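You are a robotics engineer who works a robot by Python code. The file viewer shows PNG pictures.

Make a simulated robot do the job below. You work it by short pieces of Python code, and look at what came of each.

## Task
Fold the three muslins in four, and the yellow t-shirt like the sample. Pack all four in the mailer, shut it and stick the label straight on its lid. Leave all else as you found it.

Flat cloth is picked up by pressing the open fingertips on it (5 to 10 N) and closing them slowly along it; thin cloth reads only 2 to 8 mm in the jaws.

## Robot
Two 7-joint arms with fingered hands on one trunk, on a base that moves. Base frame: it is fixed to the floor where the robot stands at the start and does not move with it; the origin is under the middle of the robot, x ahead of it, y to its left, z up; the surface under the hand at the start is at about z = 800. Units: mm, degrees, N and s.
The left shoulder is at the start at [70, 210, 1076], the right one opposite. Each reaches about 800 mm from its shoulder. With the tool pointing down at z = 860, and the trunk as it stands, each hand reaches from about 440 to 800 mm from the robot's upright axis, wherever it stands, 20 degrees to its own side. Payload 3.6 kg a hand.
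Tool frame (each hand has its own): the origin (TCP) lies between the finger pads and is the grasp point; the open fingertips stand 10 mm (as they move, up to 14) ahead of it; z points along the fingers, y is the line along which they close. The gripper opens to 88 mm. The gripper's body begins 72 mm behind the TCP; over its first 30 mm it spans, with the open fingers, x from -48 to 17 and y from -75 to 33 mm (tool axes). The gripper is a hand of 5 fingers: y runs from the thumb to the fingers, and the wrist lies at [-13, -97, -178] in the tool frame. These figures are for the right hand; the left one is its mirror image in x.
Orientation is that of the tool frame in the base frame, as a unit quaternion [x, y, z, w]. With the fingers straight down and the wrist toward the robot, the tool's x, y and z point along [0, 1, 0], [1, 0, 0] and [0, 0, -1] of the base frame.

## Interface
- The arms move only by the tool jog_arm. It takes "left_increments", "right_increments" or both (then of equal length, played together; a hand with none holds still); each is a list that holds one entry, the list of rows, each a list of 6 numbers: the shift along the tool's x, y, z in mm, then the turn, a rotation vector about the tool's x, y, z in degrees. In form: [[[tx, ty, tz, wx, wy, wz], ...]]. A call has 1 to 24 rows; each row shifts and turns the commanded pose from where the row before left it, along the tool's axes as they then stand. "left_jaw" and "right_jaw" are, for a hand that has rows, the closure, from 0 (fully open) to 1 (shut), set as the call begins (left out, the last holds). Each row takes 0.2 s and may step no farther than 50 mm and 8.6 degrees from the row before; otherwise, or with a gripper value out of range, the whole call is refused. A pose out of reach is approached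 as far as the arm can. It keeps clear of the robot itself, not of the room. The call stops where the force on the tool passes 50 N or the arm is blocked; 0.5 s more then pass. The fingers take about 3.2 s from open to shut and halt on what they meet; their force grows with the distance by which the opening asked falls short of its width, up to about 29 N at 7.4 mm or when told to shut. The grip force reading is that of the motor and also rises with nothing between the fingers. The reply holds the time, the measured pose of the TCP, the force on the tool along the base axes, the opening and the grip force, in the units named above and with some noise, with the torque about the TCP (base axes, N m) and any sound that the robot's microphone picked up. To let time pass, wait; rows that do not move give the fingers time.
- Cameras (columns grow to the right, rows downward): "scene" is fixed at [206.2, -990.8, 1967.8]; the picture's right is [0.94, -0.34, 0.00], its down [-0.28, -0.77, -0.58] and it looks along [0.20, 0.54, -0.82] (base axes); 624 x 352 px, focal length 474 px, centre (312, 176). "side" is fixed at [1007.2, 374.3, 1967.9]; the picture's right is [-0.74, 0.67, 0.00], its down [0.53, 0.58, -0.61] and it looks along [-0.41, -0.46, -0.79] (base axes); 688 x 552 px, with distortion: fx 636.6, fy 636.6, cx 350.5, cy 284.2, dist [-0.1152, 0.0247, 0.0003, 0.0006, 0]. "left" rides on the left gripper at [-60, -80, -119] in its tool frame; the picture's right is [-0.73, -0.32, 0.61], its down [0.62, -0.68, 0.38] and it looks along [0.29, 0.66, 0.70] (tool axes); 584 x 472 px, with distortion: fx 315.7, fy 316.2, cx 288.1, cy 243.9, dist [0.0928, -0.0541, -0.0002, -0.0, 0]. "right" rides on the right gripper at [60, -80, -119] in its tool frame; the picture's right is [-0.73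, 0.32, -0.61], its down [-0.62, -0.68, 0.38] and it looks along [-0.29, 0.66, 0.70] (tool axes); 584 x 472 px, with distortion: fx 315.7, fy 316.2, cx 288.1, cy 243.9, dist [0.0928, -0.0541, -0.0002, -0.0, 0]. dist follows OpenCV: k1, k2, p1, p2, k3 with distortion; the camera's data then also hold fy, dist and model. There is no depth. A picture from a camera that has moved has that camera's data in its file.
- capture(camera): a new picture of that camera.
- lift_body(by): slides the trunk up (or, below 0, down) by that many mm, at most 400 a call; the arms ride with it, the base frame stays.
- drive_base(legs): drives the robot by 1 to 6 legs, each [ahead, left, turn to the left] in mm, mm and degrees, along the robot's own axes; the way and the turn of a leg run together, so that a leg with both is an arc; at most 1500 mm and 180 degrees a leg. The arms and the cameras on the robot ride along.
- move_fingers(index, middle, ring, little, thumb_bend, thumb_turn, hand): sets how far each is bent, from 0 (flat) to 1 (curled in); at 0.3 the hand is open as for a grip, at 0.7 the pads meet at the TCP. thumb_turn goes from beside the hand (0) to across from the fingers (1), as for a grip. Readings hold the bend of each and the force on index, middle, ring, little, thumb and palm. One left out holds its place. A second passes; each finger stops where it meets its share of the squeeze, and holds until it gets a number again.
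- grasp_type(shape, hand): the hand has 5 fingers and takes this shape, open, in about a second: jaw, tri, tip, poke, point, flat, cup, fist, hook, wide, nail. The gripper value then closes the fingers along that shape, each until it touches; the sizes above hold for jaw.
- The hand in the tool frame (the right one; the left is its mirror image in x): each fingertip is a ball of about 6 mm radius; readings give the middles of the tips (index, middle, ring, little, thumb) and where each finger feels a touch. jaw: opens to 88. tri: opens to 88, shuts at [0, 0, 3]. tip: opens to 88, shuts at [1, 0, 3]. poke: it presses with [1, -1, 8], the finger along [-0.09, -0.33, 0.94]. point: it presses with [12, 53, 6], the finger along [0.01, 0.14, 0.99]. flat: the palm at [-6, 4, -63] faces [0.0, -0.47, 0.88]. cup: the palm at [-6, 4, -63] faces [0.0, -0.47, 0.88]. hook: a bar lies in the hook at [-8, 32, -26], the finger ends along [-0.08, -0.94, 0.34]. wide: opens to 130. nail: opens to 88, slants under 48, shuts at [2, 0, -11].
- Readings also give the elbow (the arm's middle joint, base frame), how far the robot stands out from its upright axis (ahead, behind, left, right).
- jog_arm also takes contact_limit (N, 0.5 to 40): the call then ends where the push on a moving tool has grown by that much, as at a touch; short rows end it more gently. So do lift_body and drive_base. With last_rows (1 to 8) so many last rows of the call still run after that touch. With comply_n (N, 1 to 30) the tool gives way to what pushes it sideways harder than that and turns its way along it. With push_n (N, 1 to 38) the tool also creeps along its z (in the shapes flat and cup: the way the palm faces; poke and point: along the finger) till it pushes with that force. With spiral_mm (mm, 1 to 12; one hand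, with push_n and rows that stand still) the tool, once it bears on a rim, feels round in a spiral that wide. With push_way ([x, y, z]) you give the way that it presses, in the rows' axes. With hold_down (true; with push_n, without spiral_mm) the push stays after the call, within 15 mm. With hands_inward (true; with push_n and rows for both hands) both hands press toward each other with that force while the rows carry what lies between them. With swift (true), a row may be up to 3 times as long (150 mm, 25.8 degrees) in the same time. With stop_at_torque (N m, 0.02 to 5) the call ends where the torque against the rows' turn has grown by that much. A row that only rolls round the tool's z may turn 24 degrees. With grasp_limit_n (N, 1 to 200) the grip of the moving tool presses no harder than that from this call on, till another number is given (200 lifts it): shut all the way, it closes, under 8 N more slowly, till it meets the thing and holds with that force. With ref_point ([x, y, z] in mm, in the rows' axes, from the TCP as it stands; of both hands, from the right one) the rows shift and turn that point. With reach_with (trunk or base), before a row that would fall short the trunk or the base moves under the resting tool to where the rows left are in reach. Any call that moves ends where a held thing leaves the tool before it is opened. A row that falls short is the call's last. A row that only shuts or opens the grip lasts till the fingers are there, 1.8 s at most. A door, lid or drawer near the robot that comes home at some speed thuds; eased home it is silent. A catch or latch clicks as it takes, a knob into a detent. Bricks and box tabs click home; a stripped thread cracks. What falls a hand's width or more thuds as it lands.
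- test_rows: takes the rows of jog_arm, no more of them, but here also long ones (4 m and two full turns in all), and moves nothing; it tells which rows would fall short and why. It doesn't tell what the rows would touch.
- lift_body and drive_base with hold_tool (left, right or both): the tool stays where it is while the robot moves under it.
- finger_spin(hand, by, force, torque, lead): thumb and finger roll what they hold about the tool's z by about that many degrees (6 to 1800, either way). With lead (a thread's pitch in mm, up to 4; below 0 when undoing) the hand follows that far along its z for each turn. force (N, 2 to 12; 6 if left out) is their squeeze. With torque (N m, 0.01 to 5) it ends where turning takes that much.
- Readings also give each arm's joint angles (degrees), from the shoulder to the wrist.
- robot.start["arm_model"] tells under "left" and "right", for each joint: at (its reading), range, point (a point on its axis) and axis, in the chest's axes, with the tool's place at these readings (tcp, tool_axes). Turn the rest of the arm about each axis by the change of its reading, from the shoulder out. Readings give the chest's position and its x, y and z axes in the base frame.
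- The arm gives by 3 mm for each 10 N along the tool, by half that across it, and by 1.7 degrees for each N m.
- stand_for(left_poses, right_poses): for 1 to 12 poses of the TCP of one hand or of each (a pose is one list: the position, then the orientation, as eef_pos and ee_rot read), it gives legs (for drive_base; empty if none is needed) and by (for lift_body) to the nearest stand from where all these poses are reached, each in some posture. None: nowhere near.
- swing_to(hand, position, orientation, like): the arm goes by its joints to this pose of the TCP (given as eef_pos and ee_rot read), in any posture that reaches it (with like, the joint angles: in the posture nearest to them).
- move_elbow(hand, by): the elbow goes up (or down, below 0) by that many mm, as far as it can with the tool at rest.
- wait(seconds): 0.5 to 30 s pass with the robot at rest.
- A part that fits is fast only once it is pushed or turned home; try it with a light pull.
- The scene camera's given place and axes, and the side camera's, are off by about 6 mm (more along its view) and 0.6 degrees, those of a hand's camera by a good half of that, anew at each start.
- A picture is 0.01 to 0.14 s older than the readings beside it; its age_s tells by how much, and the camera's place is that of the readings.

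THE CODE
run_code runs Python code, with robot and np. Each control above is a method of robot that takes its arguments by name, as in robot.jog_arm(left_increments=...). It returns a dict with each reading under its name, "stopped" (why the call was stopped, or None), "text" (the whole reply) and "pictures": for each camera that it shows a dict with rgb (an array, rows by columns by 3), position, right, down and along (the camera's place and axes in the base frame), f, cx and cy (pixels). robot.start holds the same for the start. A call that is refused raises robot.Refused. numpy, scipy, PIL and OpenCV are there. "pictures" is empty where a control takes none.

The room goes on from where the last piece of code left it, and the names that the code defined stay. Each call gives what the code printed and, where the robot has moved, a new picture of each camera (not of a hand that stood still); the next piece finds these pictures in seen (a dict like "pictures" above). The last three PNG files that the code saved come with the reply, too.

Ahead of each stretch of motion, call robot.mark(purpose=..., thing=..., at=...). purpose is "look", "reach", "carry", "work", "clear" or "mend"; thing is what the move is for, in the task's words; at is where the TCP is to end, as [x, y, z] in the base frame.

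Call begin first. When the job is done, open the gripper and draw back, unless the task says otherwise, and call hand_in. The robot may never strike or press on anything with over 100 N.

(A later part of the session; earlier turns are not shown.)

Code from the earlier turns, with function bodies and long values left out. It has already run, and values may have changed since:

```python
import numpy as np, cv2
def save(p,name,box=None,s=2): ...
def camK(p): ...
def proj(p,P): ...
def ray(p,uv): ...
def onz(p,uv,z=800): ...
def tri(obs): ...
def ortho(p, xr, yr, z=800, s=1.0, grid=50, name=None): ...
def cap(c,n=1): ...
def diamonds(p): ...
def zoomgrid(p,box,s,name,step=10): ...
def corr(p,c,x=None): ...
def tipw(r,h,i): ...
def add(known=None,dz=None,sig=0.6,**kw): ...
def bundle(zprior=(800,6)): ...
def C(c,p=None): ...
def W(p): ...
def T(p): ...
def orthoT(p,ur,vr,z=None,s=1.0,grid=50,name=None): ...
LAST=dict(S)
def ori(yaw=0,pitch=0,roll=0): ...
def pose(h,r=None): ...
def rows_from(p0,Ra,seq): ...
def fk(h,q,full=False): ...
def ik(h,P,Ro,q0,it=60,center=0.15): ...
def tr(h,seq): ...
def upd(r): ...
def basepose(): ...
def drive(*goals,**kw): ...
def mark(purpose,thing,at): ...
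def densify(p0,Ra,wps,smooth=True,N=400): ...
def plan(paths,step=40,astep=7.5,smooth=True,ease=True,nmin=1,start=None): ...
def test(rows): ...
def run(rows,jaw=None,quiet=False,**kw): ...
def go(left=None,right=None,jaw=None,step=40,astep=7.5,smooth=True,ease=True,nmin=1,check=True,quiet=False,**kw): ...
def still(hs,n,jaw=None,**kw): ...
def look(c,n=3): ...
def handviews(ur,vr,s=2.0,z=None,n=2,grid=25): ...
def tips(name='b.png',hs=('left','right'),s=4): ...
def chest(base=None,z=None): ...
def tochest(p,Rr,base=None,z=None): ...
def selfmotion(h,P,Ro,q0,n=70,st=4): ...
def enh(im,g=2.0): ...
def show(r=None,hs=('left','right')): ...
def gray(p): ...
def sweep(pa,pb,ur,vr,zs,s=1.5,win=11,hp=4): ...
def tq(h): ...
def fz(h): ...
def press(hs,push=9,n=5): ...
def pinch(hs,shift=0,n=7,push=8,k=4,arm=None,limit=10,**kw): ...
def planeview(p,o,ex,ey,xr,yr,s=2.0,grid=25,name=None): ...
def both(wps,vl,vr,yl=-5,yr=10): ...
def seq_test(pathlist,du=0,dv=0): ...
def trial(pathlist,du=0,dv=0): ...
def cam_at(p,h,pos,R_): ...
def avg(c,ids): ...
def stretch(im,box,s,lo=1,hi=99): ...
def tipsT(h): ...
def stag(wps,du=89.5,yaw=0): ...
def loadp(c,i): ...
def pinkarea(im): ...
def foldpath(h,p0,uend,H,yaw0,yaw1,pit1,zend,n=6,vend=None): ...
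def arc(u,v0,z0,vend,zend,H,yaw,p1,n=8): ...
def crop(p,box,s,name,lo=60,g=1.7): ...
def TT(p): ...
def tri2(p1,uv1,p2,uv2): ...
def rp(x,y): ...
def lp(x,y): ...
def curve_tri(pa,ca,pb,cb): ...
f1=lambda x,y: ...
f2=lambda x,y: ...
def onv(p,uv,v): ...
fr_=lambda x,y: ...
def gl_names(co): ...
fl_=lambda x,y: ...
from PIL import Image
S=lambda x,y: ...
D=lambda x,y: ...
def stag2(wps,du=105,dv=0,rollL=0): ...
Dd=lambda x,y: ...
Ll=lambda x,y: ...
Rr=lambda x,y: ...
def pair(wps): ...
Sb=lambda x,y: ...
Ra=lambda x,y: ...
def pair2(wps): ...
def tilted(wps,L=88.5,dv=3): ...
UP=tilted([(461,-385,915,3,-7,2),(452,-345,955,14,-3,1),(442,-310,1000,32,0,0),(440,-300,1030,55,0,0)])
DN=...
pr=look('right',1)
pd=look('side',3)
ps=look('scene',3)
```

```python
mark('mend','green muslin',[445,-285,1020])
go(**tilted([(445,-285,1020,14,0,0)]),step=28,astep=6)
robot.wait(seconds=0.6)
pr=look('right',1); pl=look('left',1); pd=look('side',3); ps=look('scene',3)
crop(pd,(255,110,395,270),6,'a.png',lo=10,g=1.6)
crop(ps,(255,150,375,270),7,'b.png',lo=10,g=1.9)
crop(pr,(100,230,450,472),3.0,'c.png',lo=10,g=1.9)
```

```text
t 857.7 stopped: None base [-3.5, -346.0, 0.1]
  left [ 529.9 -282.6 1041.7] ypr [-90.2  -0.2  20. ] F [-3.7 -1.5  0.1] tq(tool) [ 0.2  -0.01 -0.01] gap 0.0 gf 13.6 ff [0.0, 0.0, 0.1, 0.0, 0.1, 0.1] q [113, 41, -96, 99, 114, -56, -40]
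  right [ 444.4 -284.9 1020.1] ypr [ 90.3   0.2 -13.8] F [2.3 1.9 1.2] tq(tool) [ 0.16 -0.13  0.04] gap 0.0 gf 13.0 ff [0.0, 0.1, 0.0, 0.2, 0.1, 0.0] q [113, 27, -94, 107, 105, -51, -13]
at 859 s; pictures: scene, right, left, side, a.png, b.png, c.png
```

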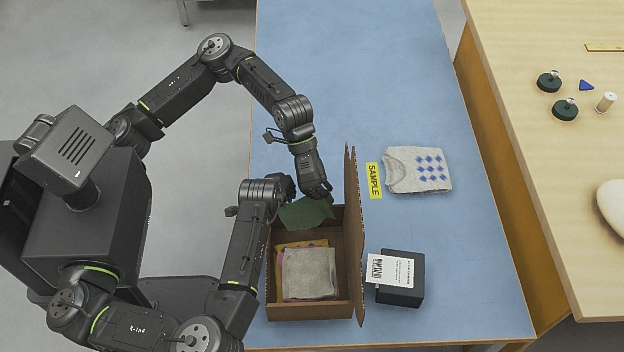

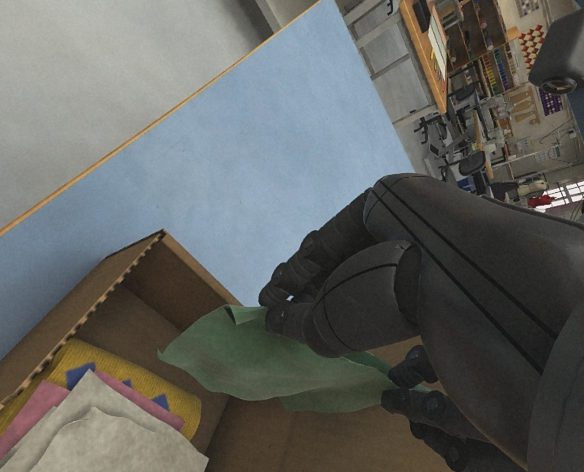

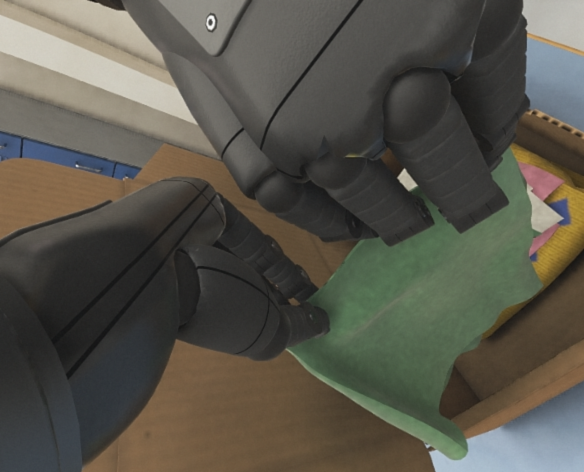

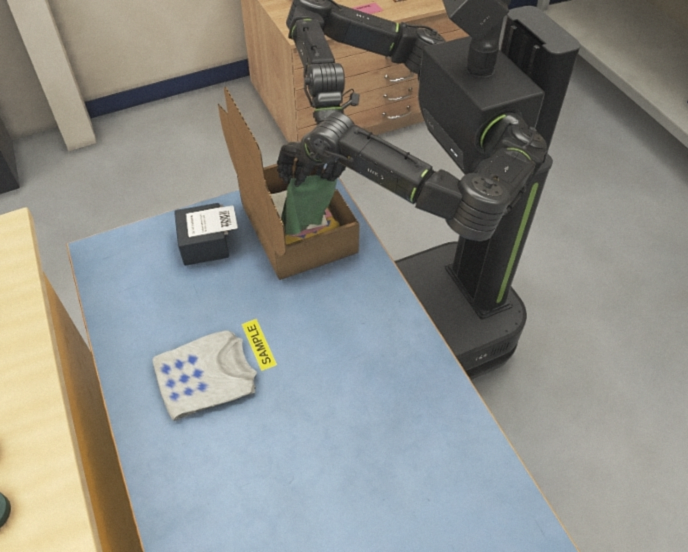

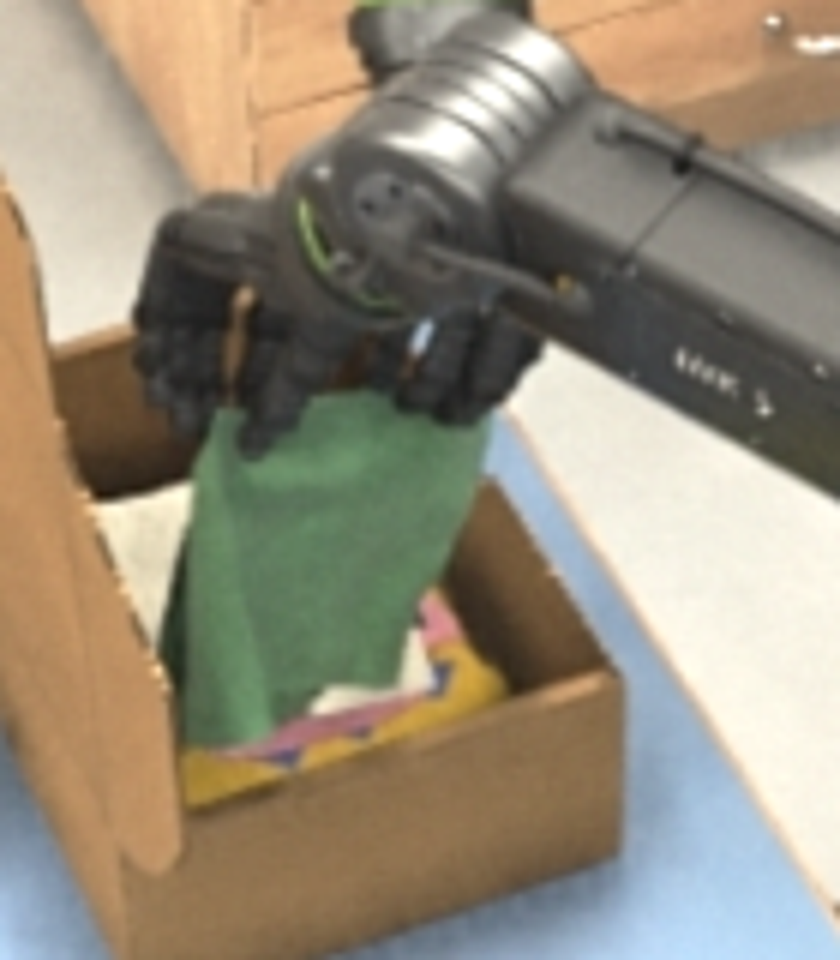

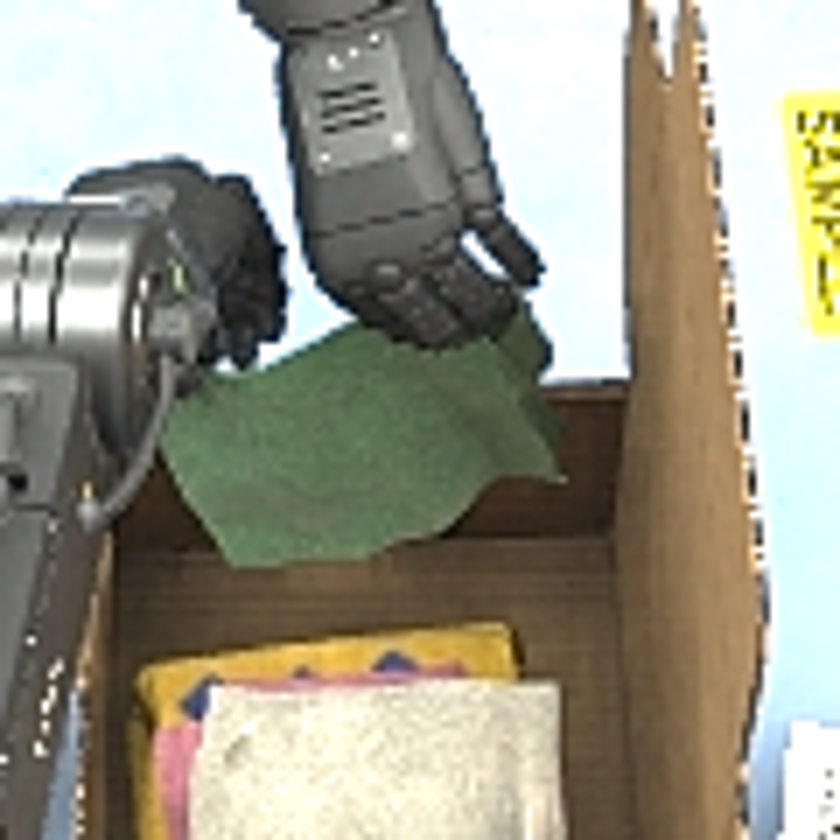

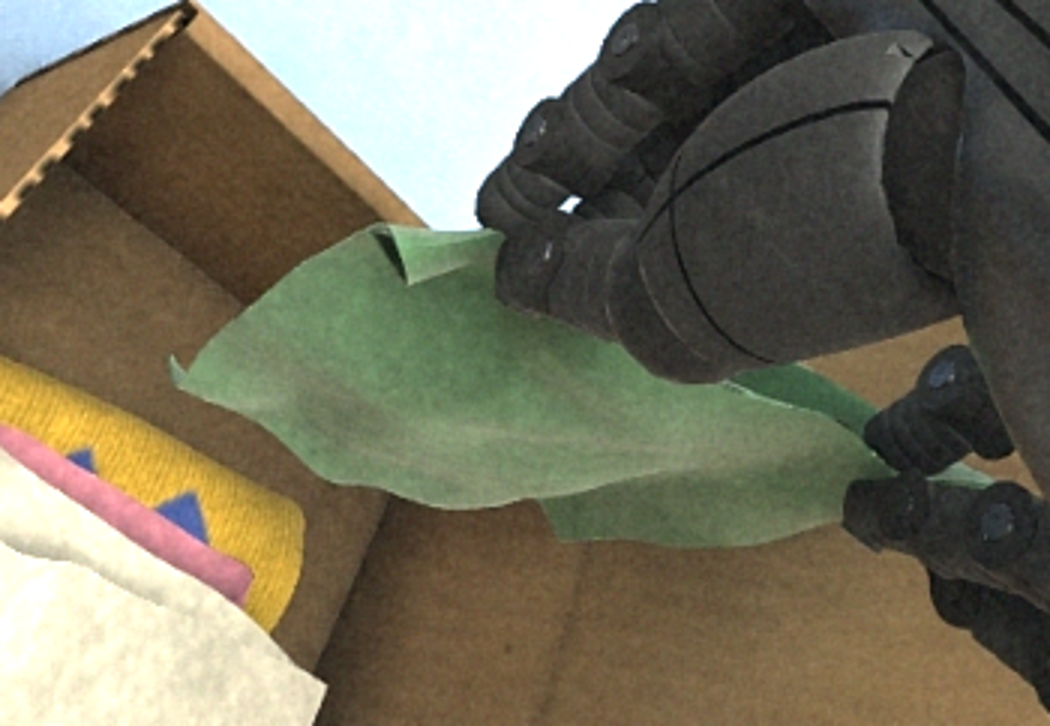

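```python
mark('mend','green muslin',[464,-420,880])
DN=tilted([(449,-283,992,14,1,3),(452,-308,962,13,0,3),(457,-347,936,9,-3,3),(461,-386,906,4,-7,2),(464,-420,880,0,-10,1)])
go(**DN,step=30)
pr=look('right',3); ps=look('scene',6); pd=look('side',6)
crop(pr,(100,80,470,472),2.6,'c.png',lo=5,g=2.0)
A=orthoT(pd,(410,610),(-460,-250),z=850,s=4,grid=25,name='a.png')
B=orthoT(ps,(410,610),(-460,-250),z=850,s=4,grid=25,name='b.png')
```

```text
t 861.2 stopped: None base [-3.5, -346.0, 0.1]
  left [ 553.4 -418.9  879.8] ypr [-89.9  -1.1   8.2] F [-3.6 -0.7  0. ] tq(tool) [ 0.04 -0.03 -0.03] gap 0.0 gf 13.3 ff [0.0, 0.0, 0.0, 0.1, 0.0, 0.0] q [96, 14, -102, 76, 112, -47, -38]
  right [ 465.1 -421.   879.6] ypr [89.8 -9.7 -0.4] F [2.6 1.6 0.3] tq(tool) [ 0.11 -0.16 -0.01] gap 0.0 gf 12.9 ff [0.0, 0.0, 0.1, 0.0, 0.0, 0.1] q [101, 40, -104, 105, 110, -57, -32]
at 861 s; pictures: scene, right, left, side, c.png, a.png, b.png
```

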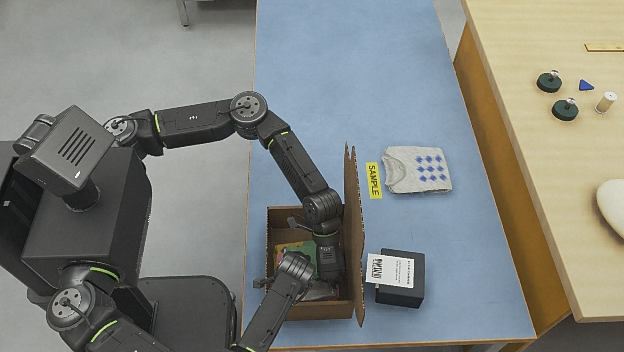

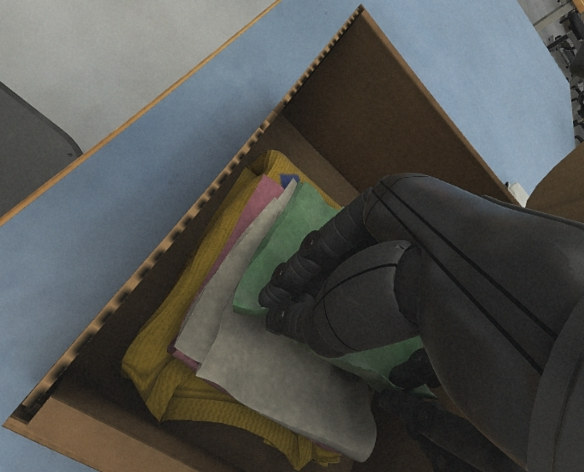

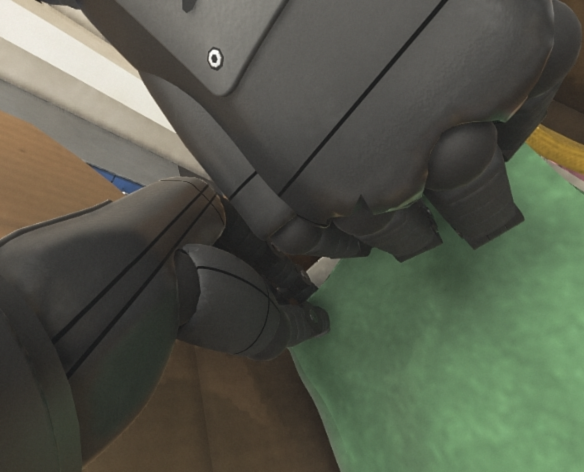

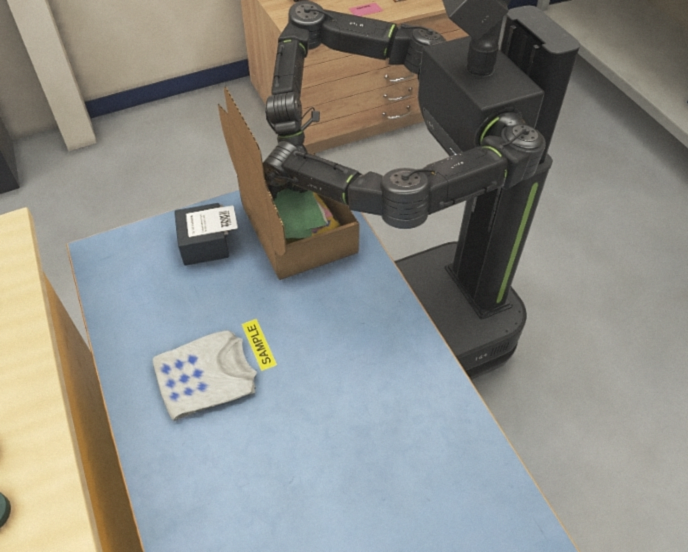

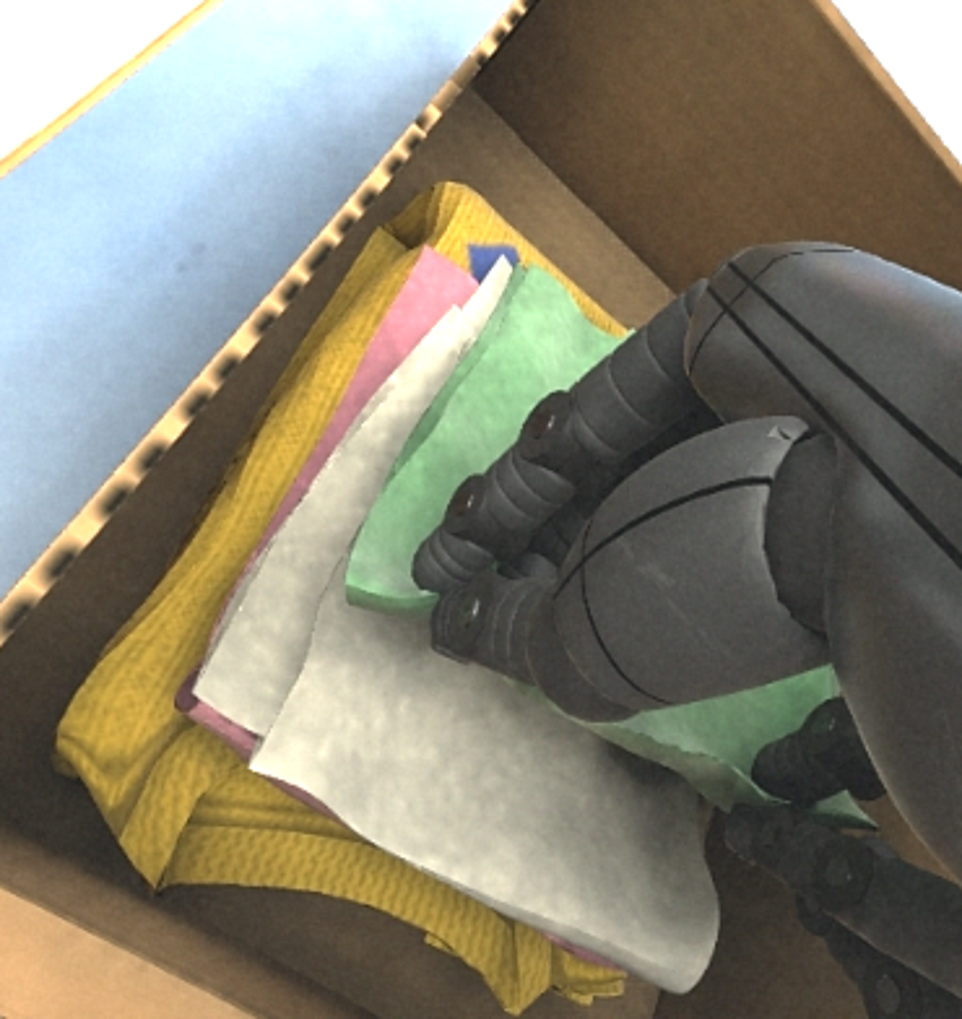

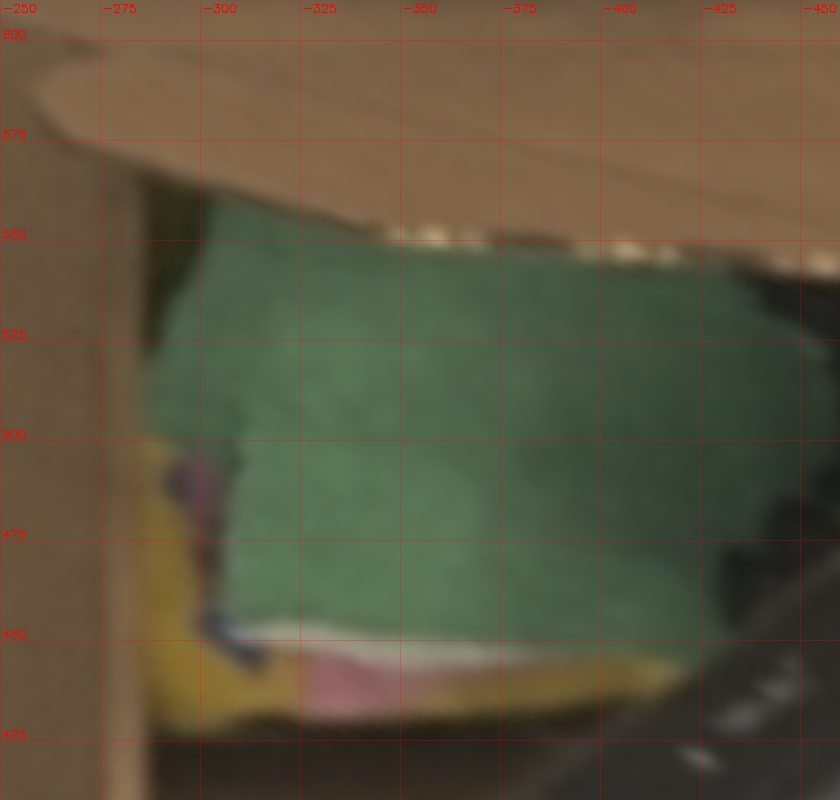

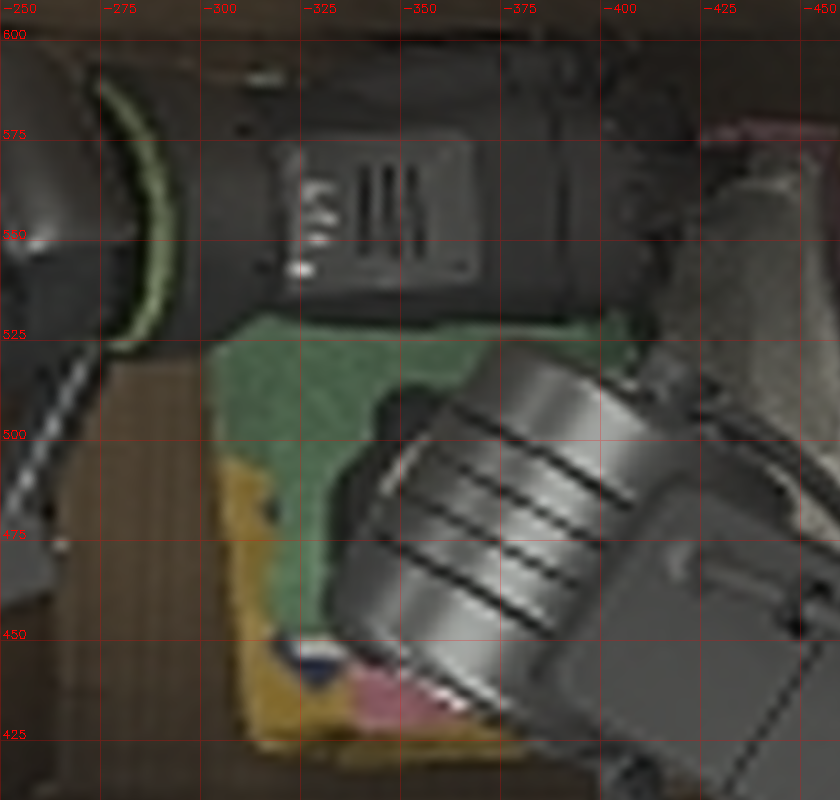

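```python
mark('clear','green muslin',[440,-420,990])
go(**pair2([(464,-430,879,-15,-4,88.5,3,8)]),jaw=0.68,nmin=5,ease=False,quiet=True)
go(**pair2([(463,-435,912,-15,-4,89,3,8)]),step=20,quiet=True)
go(right=[((450,-480,985),ori(80,-5,0)),((430,-590,1010),ori(60,0,0))],left=[((535,-400,985),ori(-85,3,8)),((470,-170,1010),ori(-60,0,0))],step=40)
ps=look('scene',8); pd=look('side',8)
A=orthoT(pd,(410,610),(-490,-240),z=855,s=4,grid=25,name='a.png')
B=orthoT(ps,(410,610),(-490,-240),z=855,s=4,grid=25,name='b.png')
```

```text
t 866.9 stopped: None base [-3.5, -346.0, 0.1]
  left [ 470.2 -169.4 1009.7] ypr [-60.2   0.3  -0.4] F [-0.8  0.4  0.2] tq(tool) [-0.06  0.07 -0.04] gap 29.4 gf 0.1 ff [0.0, 0.0, 0.1, 0.0, 0.0, 0.0] q [119, 62, -105, 112, 115, -58, -13]
  right [ 428.8 -589.4 1010. ] ypr [60. -0.  0.] F [-1.3  0.7  0. ] tq(tool) [ 0.02 -0.17  0.09] gap 29.0 gf 0.0 ff [0.0, 0.1, 0.1, 0.0, 0.0, 0.1] q [116, 77, -97, 117, 115, -68, -19]
at 867 s; pictures: scene, right, left, side, a.png, b.png
```

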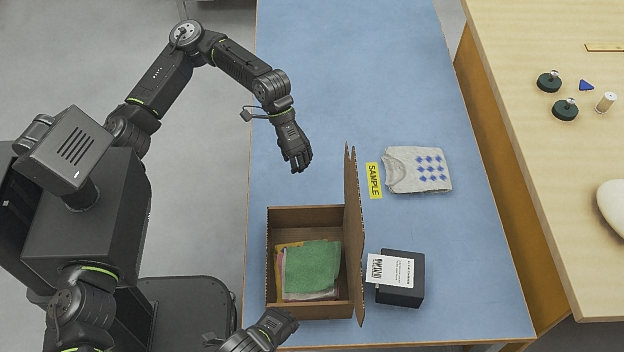

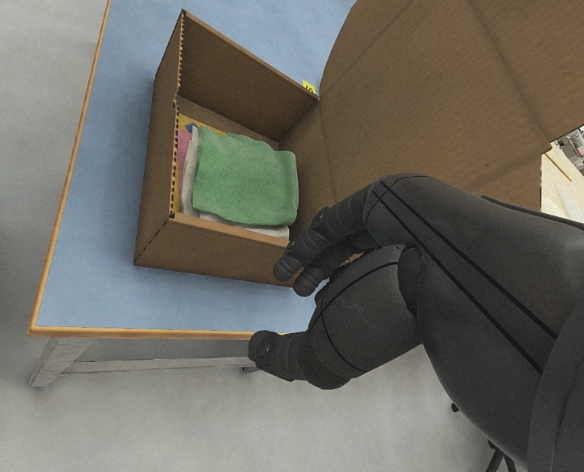

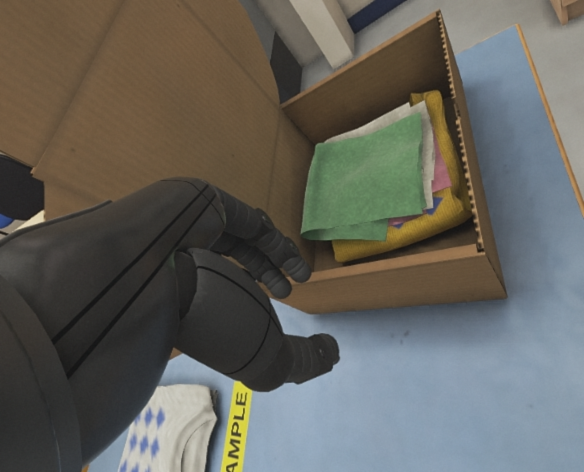

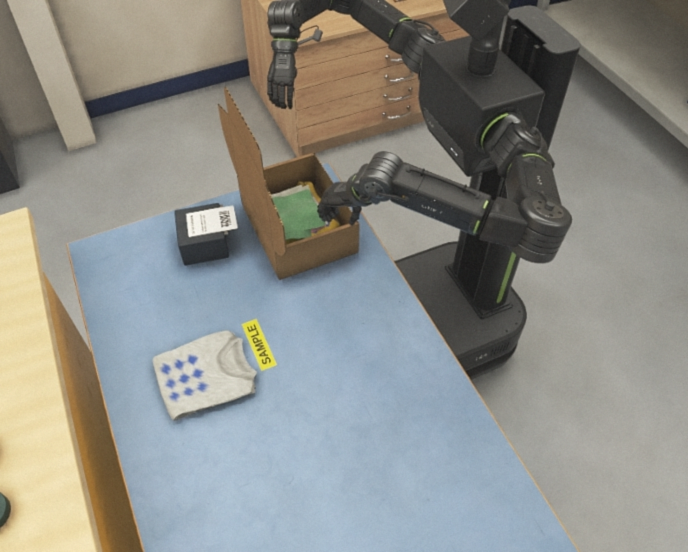

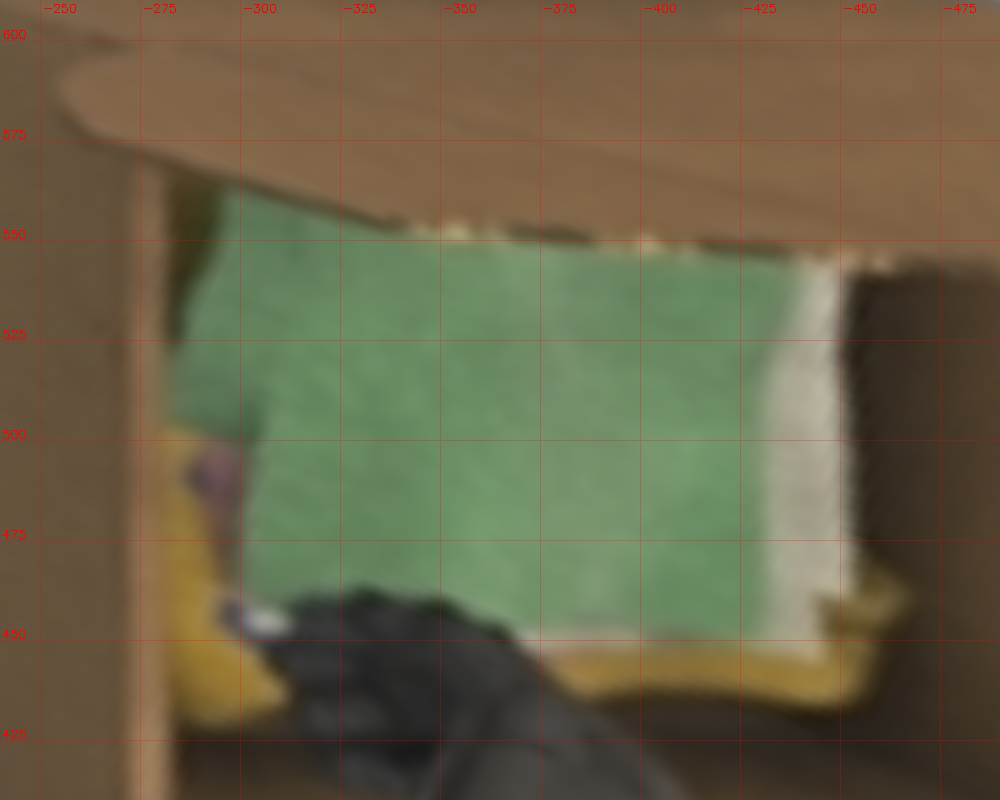

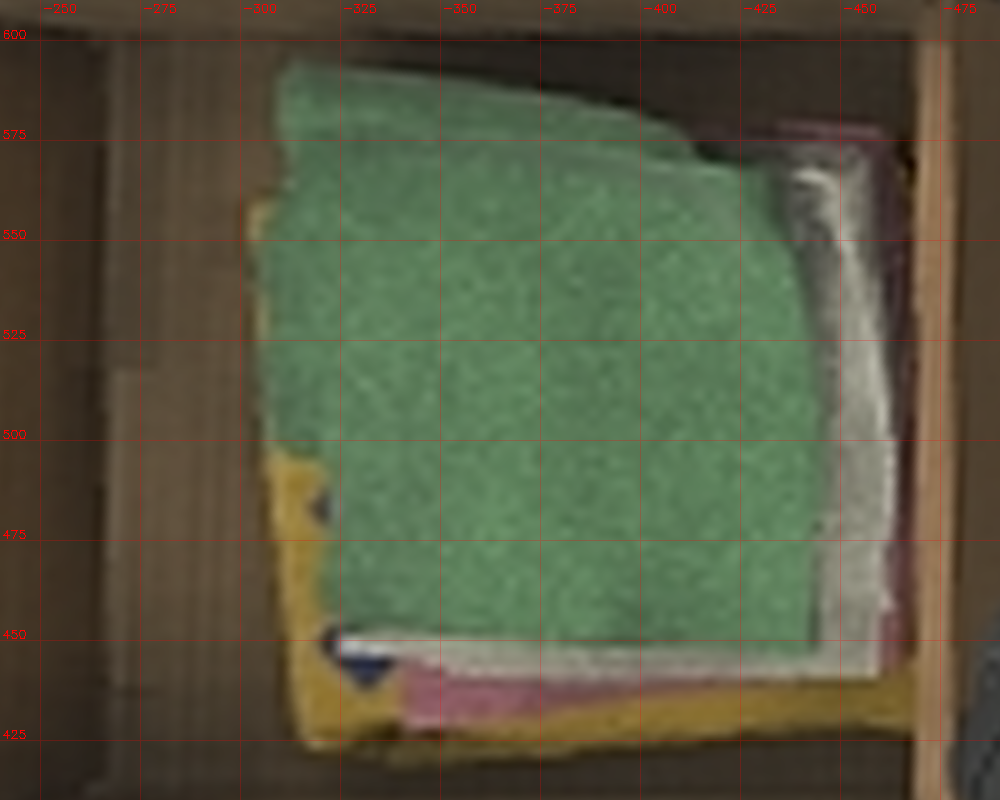

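```python
pl=look('left',6); pr=look('right',6)
crop(pl,(285,75,485,275),5.5,'a.png',lo=15,g=1.6)
crop(pr,(160,100,320,250),7,'b.png',lo=15,g=1.6)
```

```text
at 867 s; pictures: a.png, b.png
```

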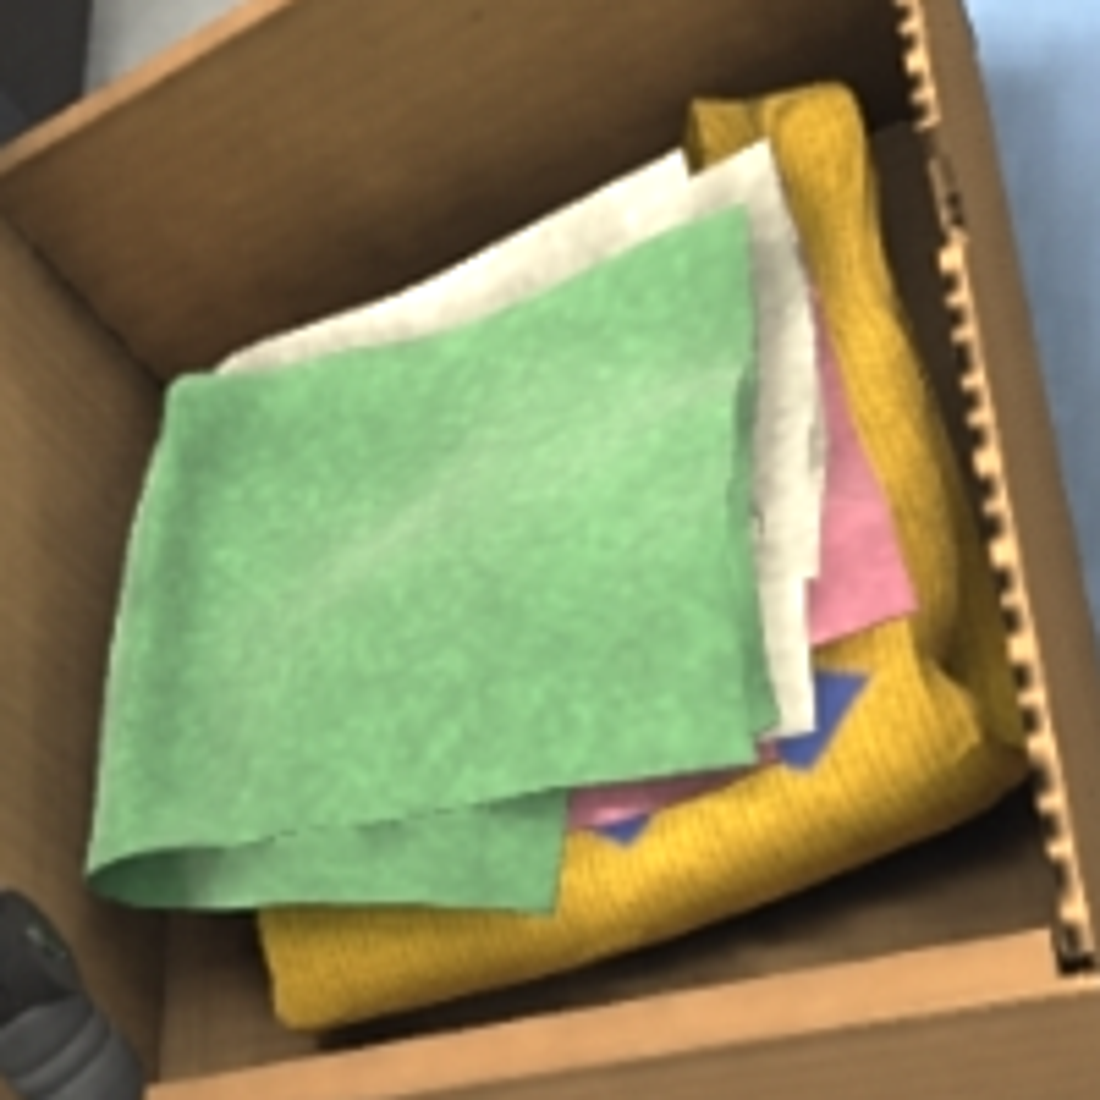

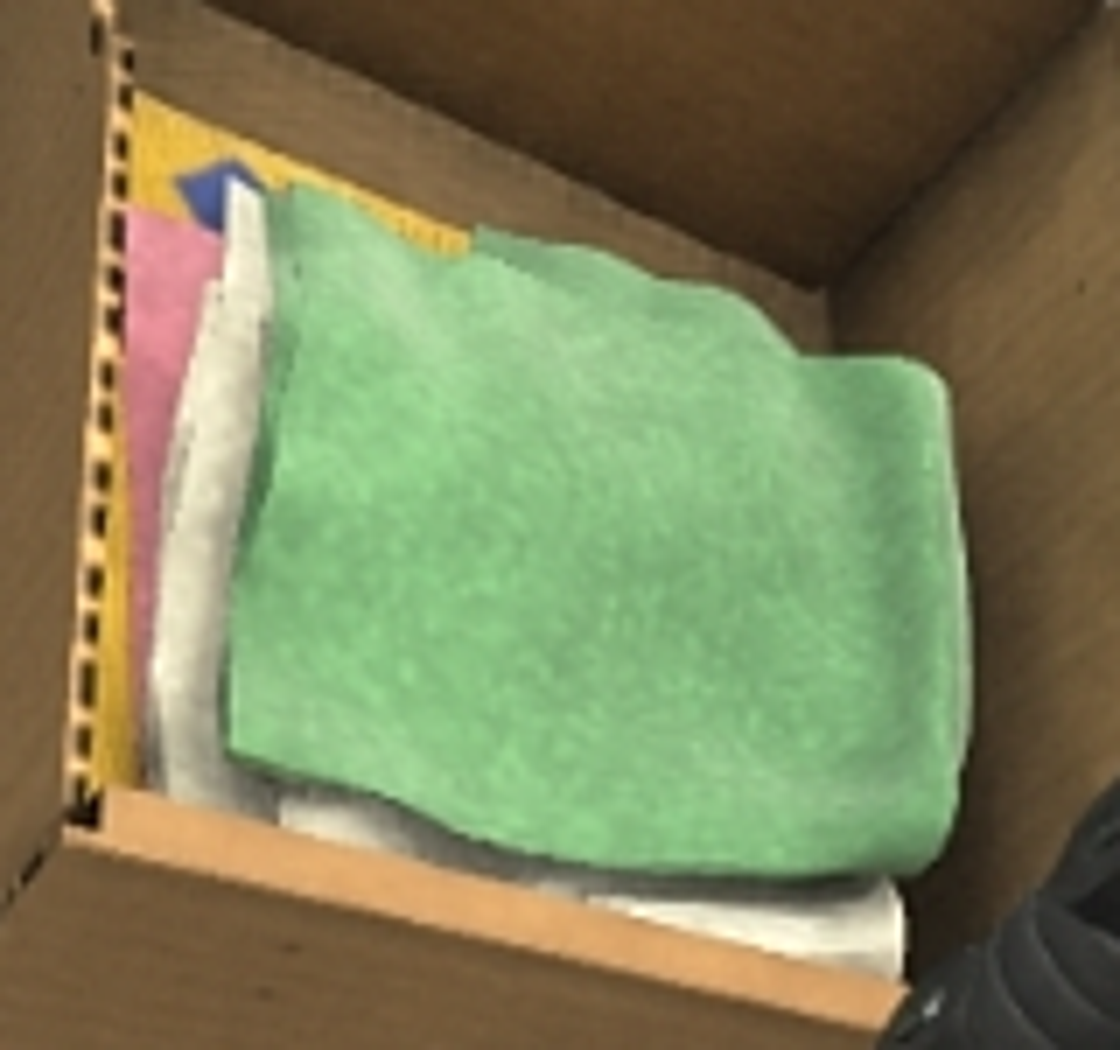

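```python
def gain(im,lo=20,g=2.0): return np.clip((np.asarray(im).astype(float)-lo)*g,0,255).astype(np.uint8)
for p,n in ((pl,'a.png'),(pr,'b.png')):
    planeview(p,(605,0,0),(0,-1,0),(0,0,1),(120,600),(860,1200),s=2.6,grid=25,name=n)
    Image.fromarray(gain(Image.open(n),30,2.0)).save(n)
```

```text
at 867 s; pictures: a.png, b.png
```

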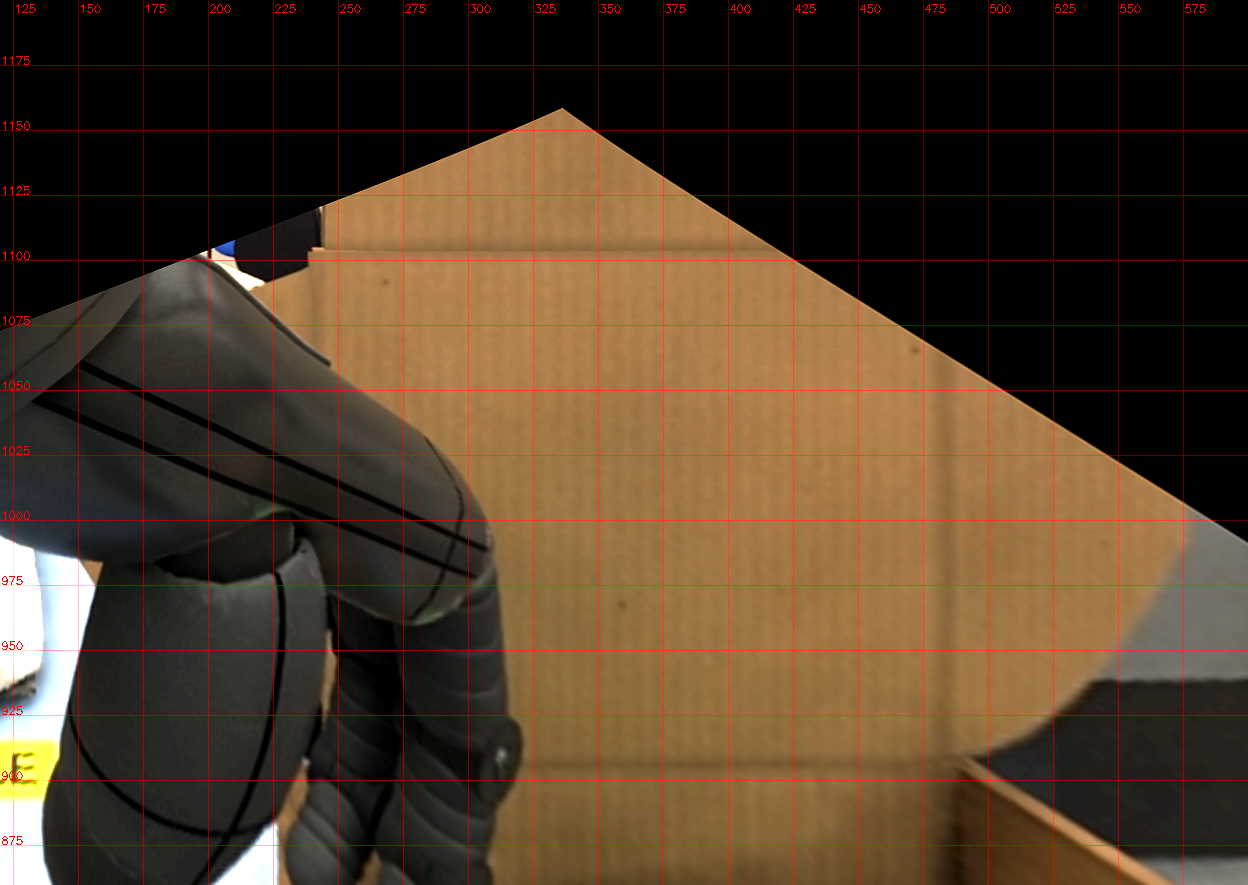

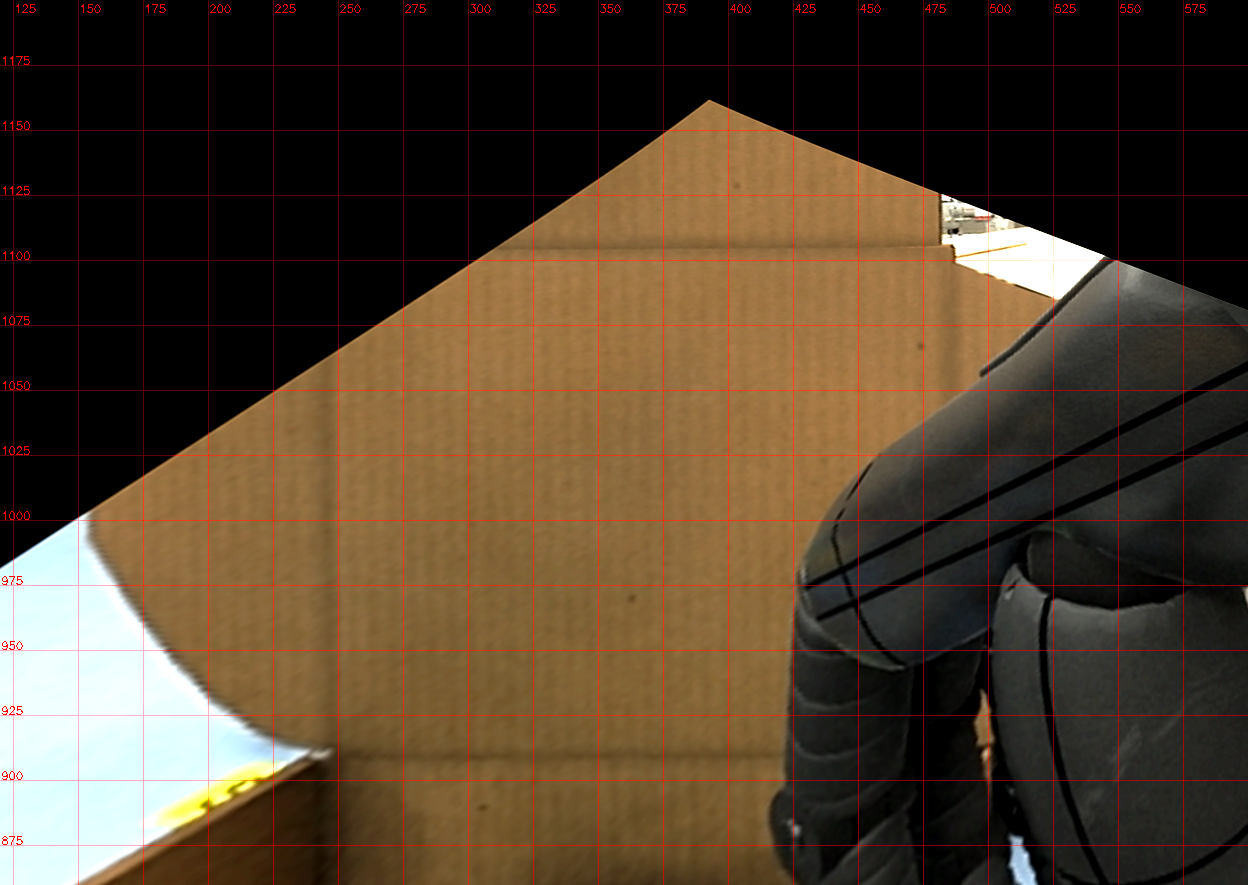

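```python
print('cabinet foot',TT(onz(pd,(300,158),0)),TT(onz(pd,(490,88),0)))
HU,HZ,VL,VR=608.0,908.0,-242.0,-484.5
VC=(VL+VR)/2
def mir(wps):
    M=np.diag([1,-1,1.]); X=np.diag([-1,1,1.])
    from scipy.spatial.transform import Rotation as Rot
    return [((p[0],2*VC-p[1],p[2]),ori(-a[0],a[1],-a[2])) for p,a in wps]
def lft(wps): return [(p,ori(*a)) for p,a in wps]
def tcp_for(pt,a,off):
    # TCP (table) so that tool point off sits at pt; left hand
    Rb=ori(*a); v=Rb.apply(off)
    return np.array(pt)-(np.array(TT(v+W((0,0,0)))).ravel() if False else VT(v))
print(type(ori(0,0,0)), np.round(ori(0,0,0).as_matrix(),2), np.round(ori(0,0,-75).as_matrix(),2))
print(LAST.keys() if hasattr(LAST,'keys') else type(LAST))
print({k:v for k,v in LAST.items() if k.startswith('left') and k not in ('pictures','text')} if hasattr(LAST,'keys') else '')
```

```text
cabinet foot [[  103.7 -1471.7     0. ]] [[-1008.9 -1584.2     0. ]]
<class 'scipy.spatial.transform._rotation.Rotation'> [[ 0.  1.  0.]
 [ 1.  0.  0.]
 [ 0.  0. -1.]] [[ 0.    1.    0.  ]
 [ 0.26  0.   -0.97]
 [-0.97  0.   -0.26]]
dict_keys(['stopped', 'text', 't', 'left_eef_pos', 'left_ee_rot', 'left_ft_force', 'left_torque', 'left_finger_gap', 'left_finger_force', 'left_shape', 'left_bend', 'left_finger forces', 'left_fingertips', 'left_joint angles', 'left_elbow', 'right_eef_pos', 'right_ee_rot', 'right_ft_force', 'right_torque', 'right_finger_gap', 'right_finger_force', 'right_shape', 'right_bend', 'right_finger forces', 'right_fingertips', 'right_joint angles', 'right_elbow', 'trunk travel left (down, up)', 'robot x, y, heading', 'stands out', 'chest position', 'chest axes', 'pictures', 'arm_model', "left joints allow a turn about the tool's z of", "right joints allow a turn about the tool's z of", 'left_mean force',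 'right_mean force', 'cut short', 'left_touch', 'stopped in row 4 (right hand)', 'right_touch', 'stopped in row 3 (left hand)'])
{'left_eef_pos': [396.9, -303.8, 1009.7], 'left_ee_rot': [0.994, 0.106, -0.003, 0.003], 'left_ft_force': [-0.6, 0.6, 0.2], 'left_torque': [-0.04, -0.08, 0.04], 'left_finger_gap': 29.4, 'left_finger_force': 0.1, 'left_shape': 'jaw', 'left_bend': [0.57, 0.57, 0.57, 0.58, 0.57, 1.0], 'left_finger forces': [0.0, 0.0, 0.1, 0.0, 0.0, 0.0], 'left_fingertips': [[-5.5, 20.2, 2.2], [9.2, 20.2, 3.3], [23.3, 19.7, -0.9], [36.2, 21.9, -10.0], [-0.2, -20.9, 2.2]], 'left_joint angles': [119.4, 61.8, -105.1, 112.1, 114.6, -58.5, -12.6], 'left_elbow': [248.0, 51.0, 1153.0], "left joints allow a turn about the tool's z of": [60.0, -140.0], 'left_mean force': [-2.31, -1.26, 8.29], 'left_touch': [[-7.6, 28.4, 10.0], [5.6, 27.9, 9.9], None, None, None]}
at 867 s; pictures: none, as the robot has not moved
```

```python
def tcp_for(pt,a,off): return np.array(pt,float)-ori(*a).apply(off)
FO=(2,49.5,3)
def flap_pt(phi,d=74,s=97,n=9):
    p=np.radians(phi)
    return (HU-d*np.sin(p)+n*np.cos(p), VL+d*np.cos(p)+n*np.sin(p), HZ+s)
A1=(0,0,-80)
pre=[((500,-125,1015),(-25,0,-45)),((570,-105,1008),(0,0,-76)),(tcp_for((630,-135,1005),A1,FO),A1),(tcp_for((626,-168,1005),A1,FO),A1)]
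arc1=[(tcp_for(flap_pt(f),A1,FO),A1) for f in (0,15,30,45,60,75,90,100)]
trial([{'left':lft(pre),'right':mir(pre)},{'left':lft(arc1),'right':mir(arc1)}])
print([np.round(p).tolist() for p,a in pre+arc1])
```

```text
every row is in reach
left fingertips at the last pose, as now bent (base frame): [[406.0, -388.0, 1011.0], [407.0, -386.0, 997.0], [408.0, -381.0, 984.0], [414.0, -370.0, 973.0], [368.0, -374.0, 1006.0]]
right fingertips at the last pose, as now bent (base frame): [[336.0, -610.0, 1012.0], [335.0, -612.0, 998.0], [334.0, -617.0, 984.0], [332.0, -630.0, 975.0], [296.0, -599.0, 1007.0]]
[[500, -125, 1015], [570, -105, 1008], [580.0, -132.0, 1007.0], [576.0, -165.0, 1007.0], [568.0, -165.0, 1007.0], [548.0, -166.0, 1007.0], [529.0, -171.0, 1007.0], [513.0, -181.0, 1007.0], [499.0, -195.0, 1007.0], [489.0, -212.0, 1007.0], [484.0, -230.0, 1007.0], [484.0, -243.0, 1007.0]]
at 867 s; pictures: scene, side
```

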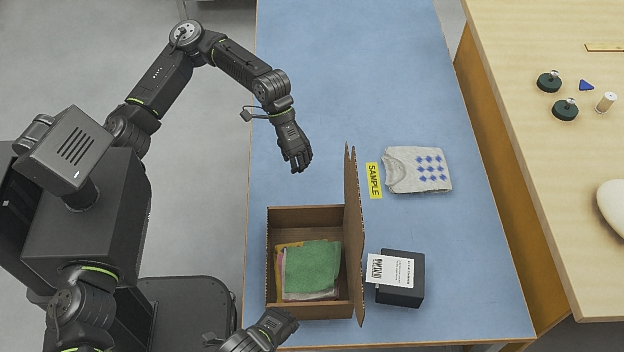

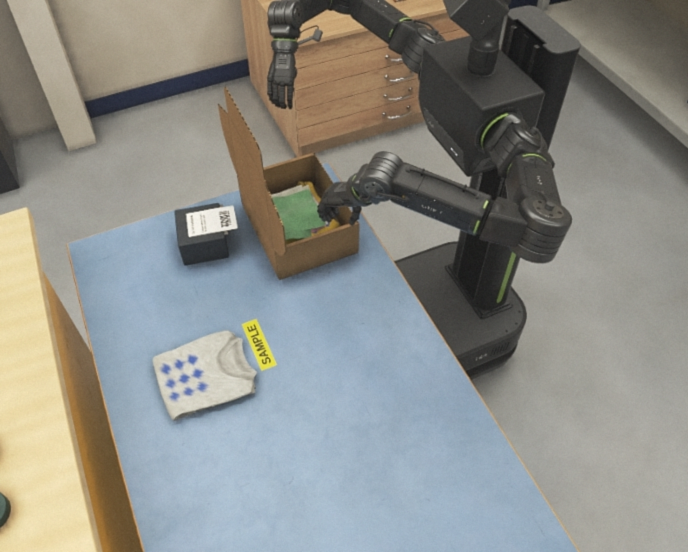

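```python
mark('reach','side flaps of the mailer',[576,-165,1007])
go(left=lft(pre),right=mir(pre),jaw=0,step=28)
```

```text
t 870.8 stopped: None base [-3.5, -346.0, 0.1]
  left [ 576.  -165.  1006.9] ypr [  0.1   0.  -79.5] F [-4.1 -0.1  0.9] tq(tool) [-0.55  0.26 -0.07] gap 80.5 gf 0.0 ff [0.1, 0.0, 0.0, 0.0, 0.0, 0.0] q [74, 67, -78, 98, 156, -22, 9]
  right [ 576.6 -561.7 1007.4] ypr [-0.2  0.1 79.9] F [-0.5 -0.3 -2.4] tq(tool) [-0.09  0.31 -0.13] gap 85.8 gf 0.1 ff [0.1, 0.0, 0.0, 0.0, 0.1, 0.0] q [69, 69, -72, 94, 158, -29, 6]
at 871 s; pictures: scene, right, left, side
```

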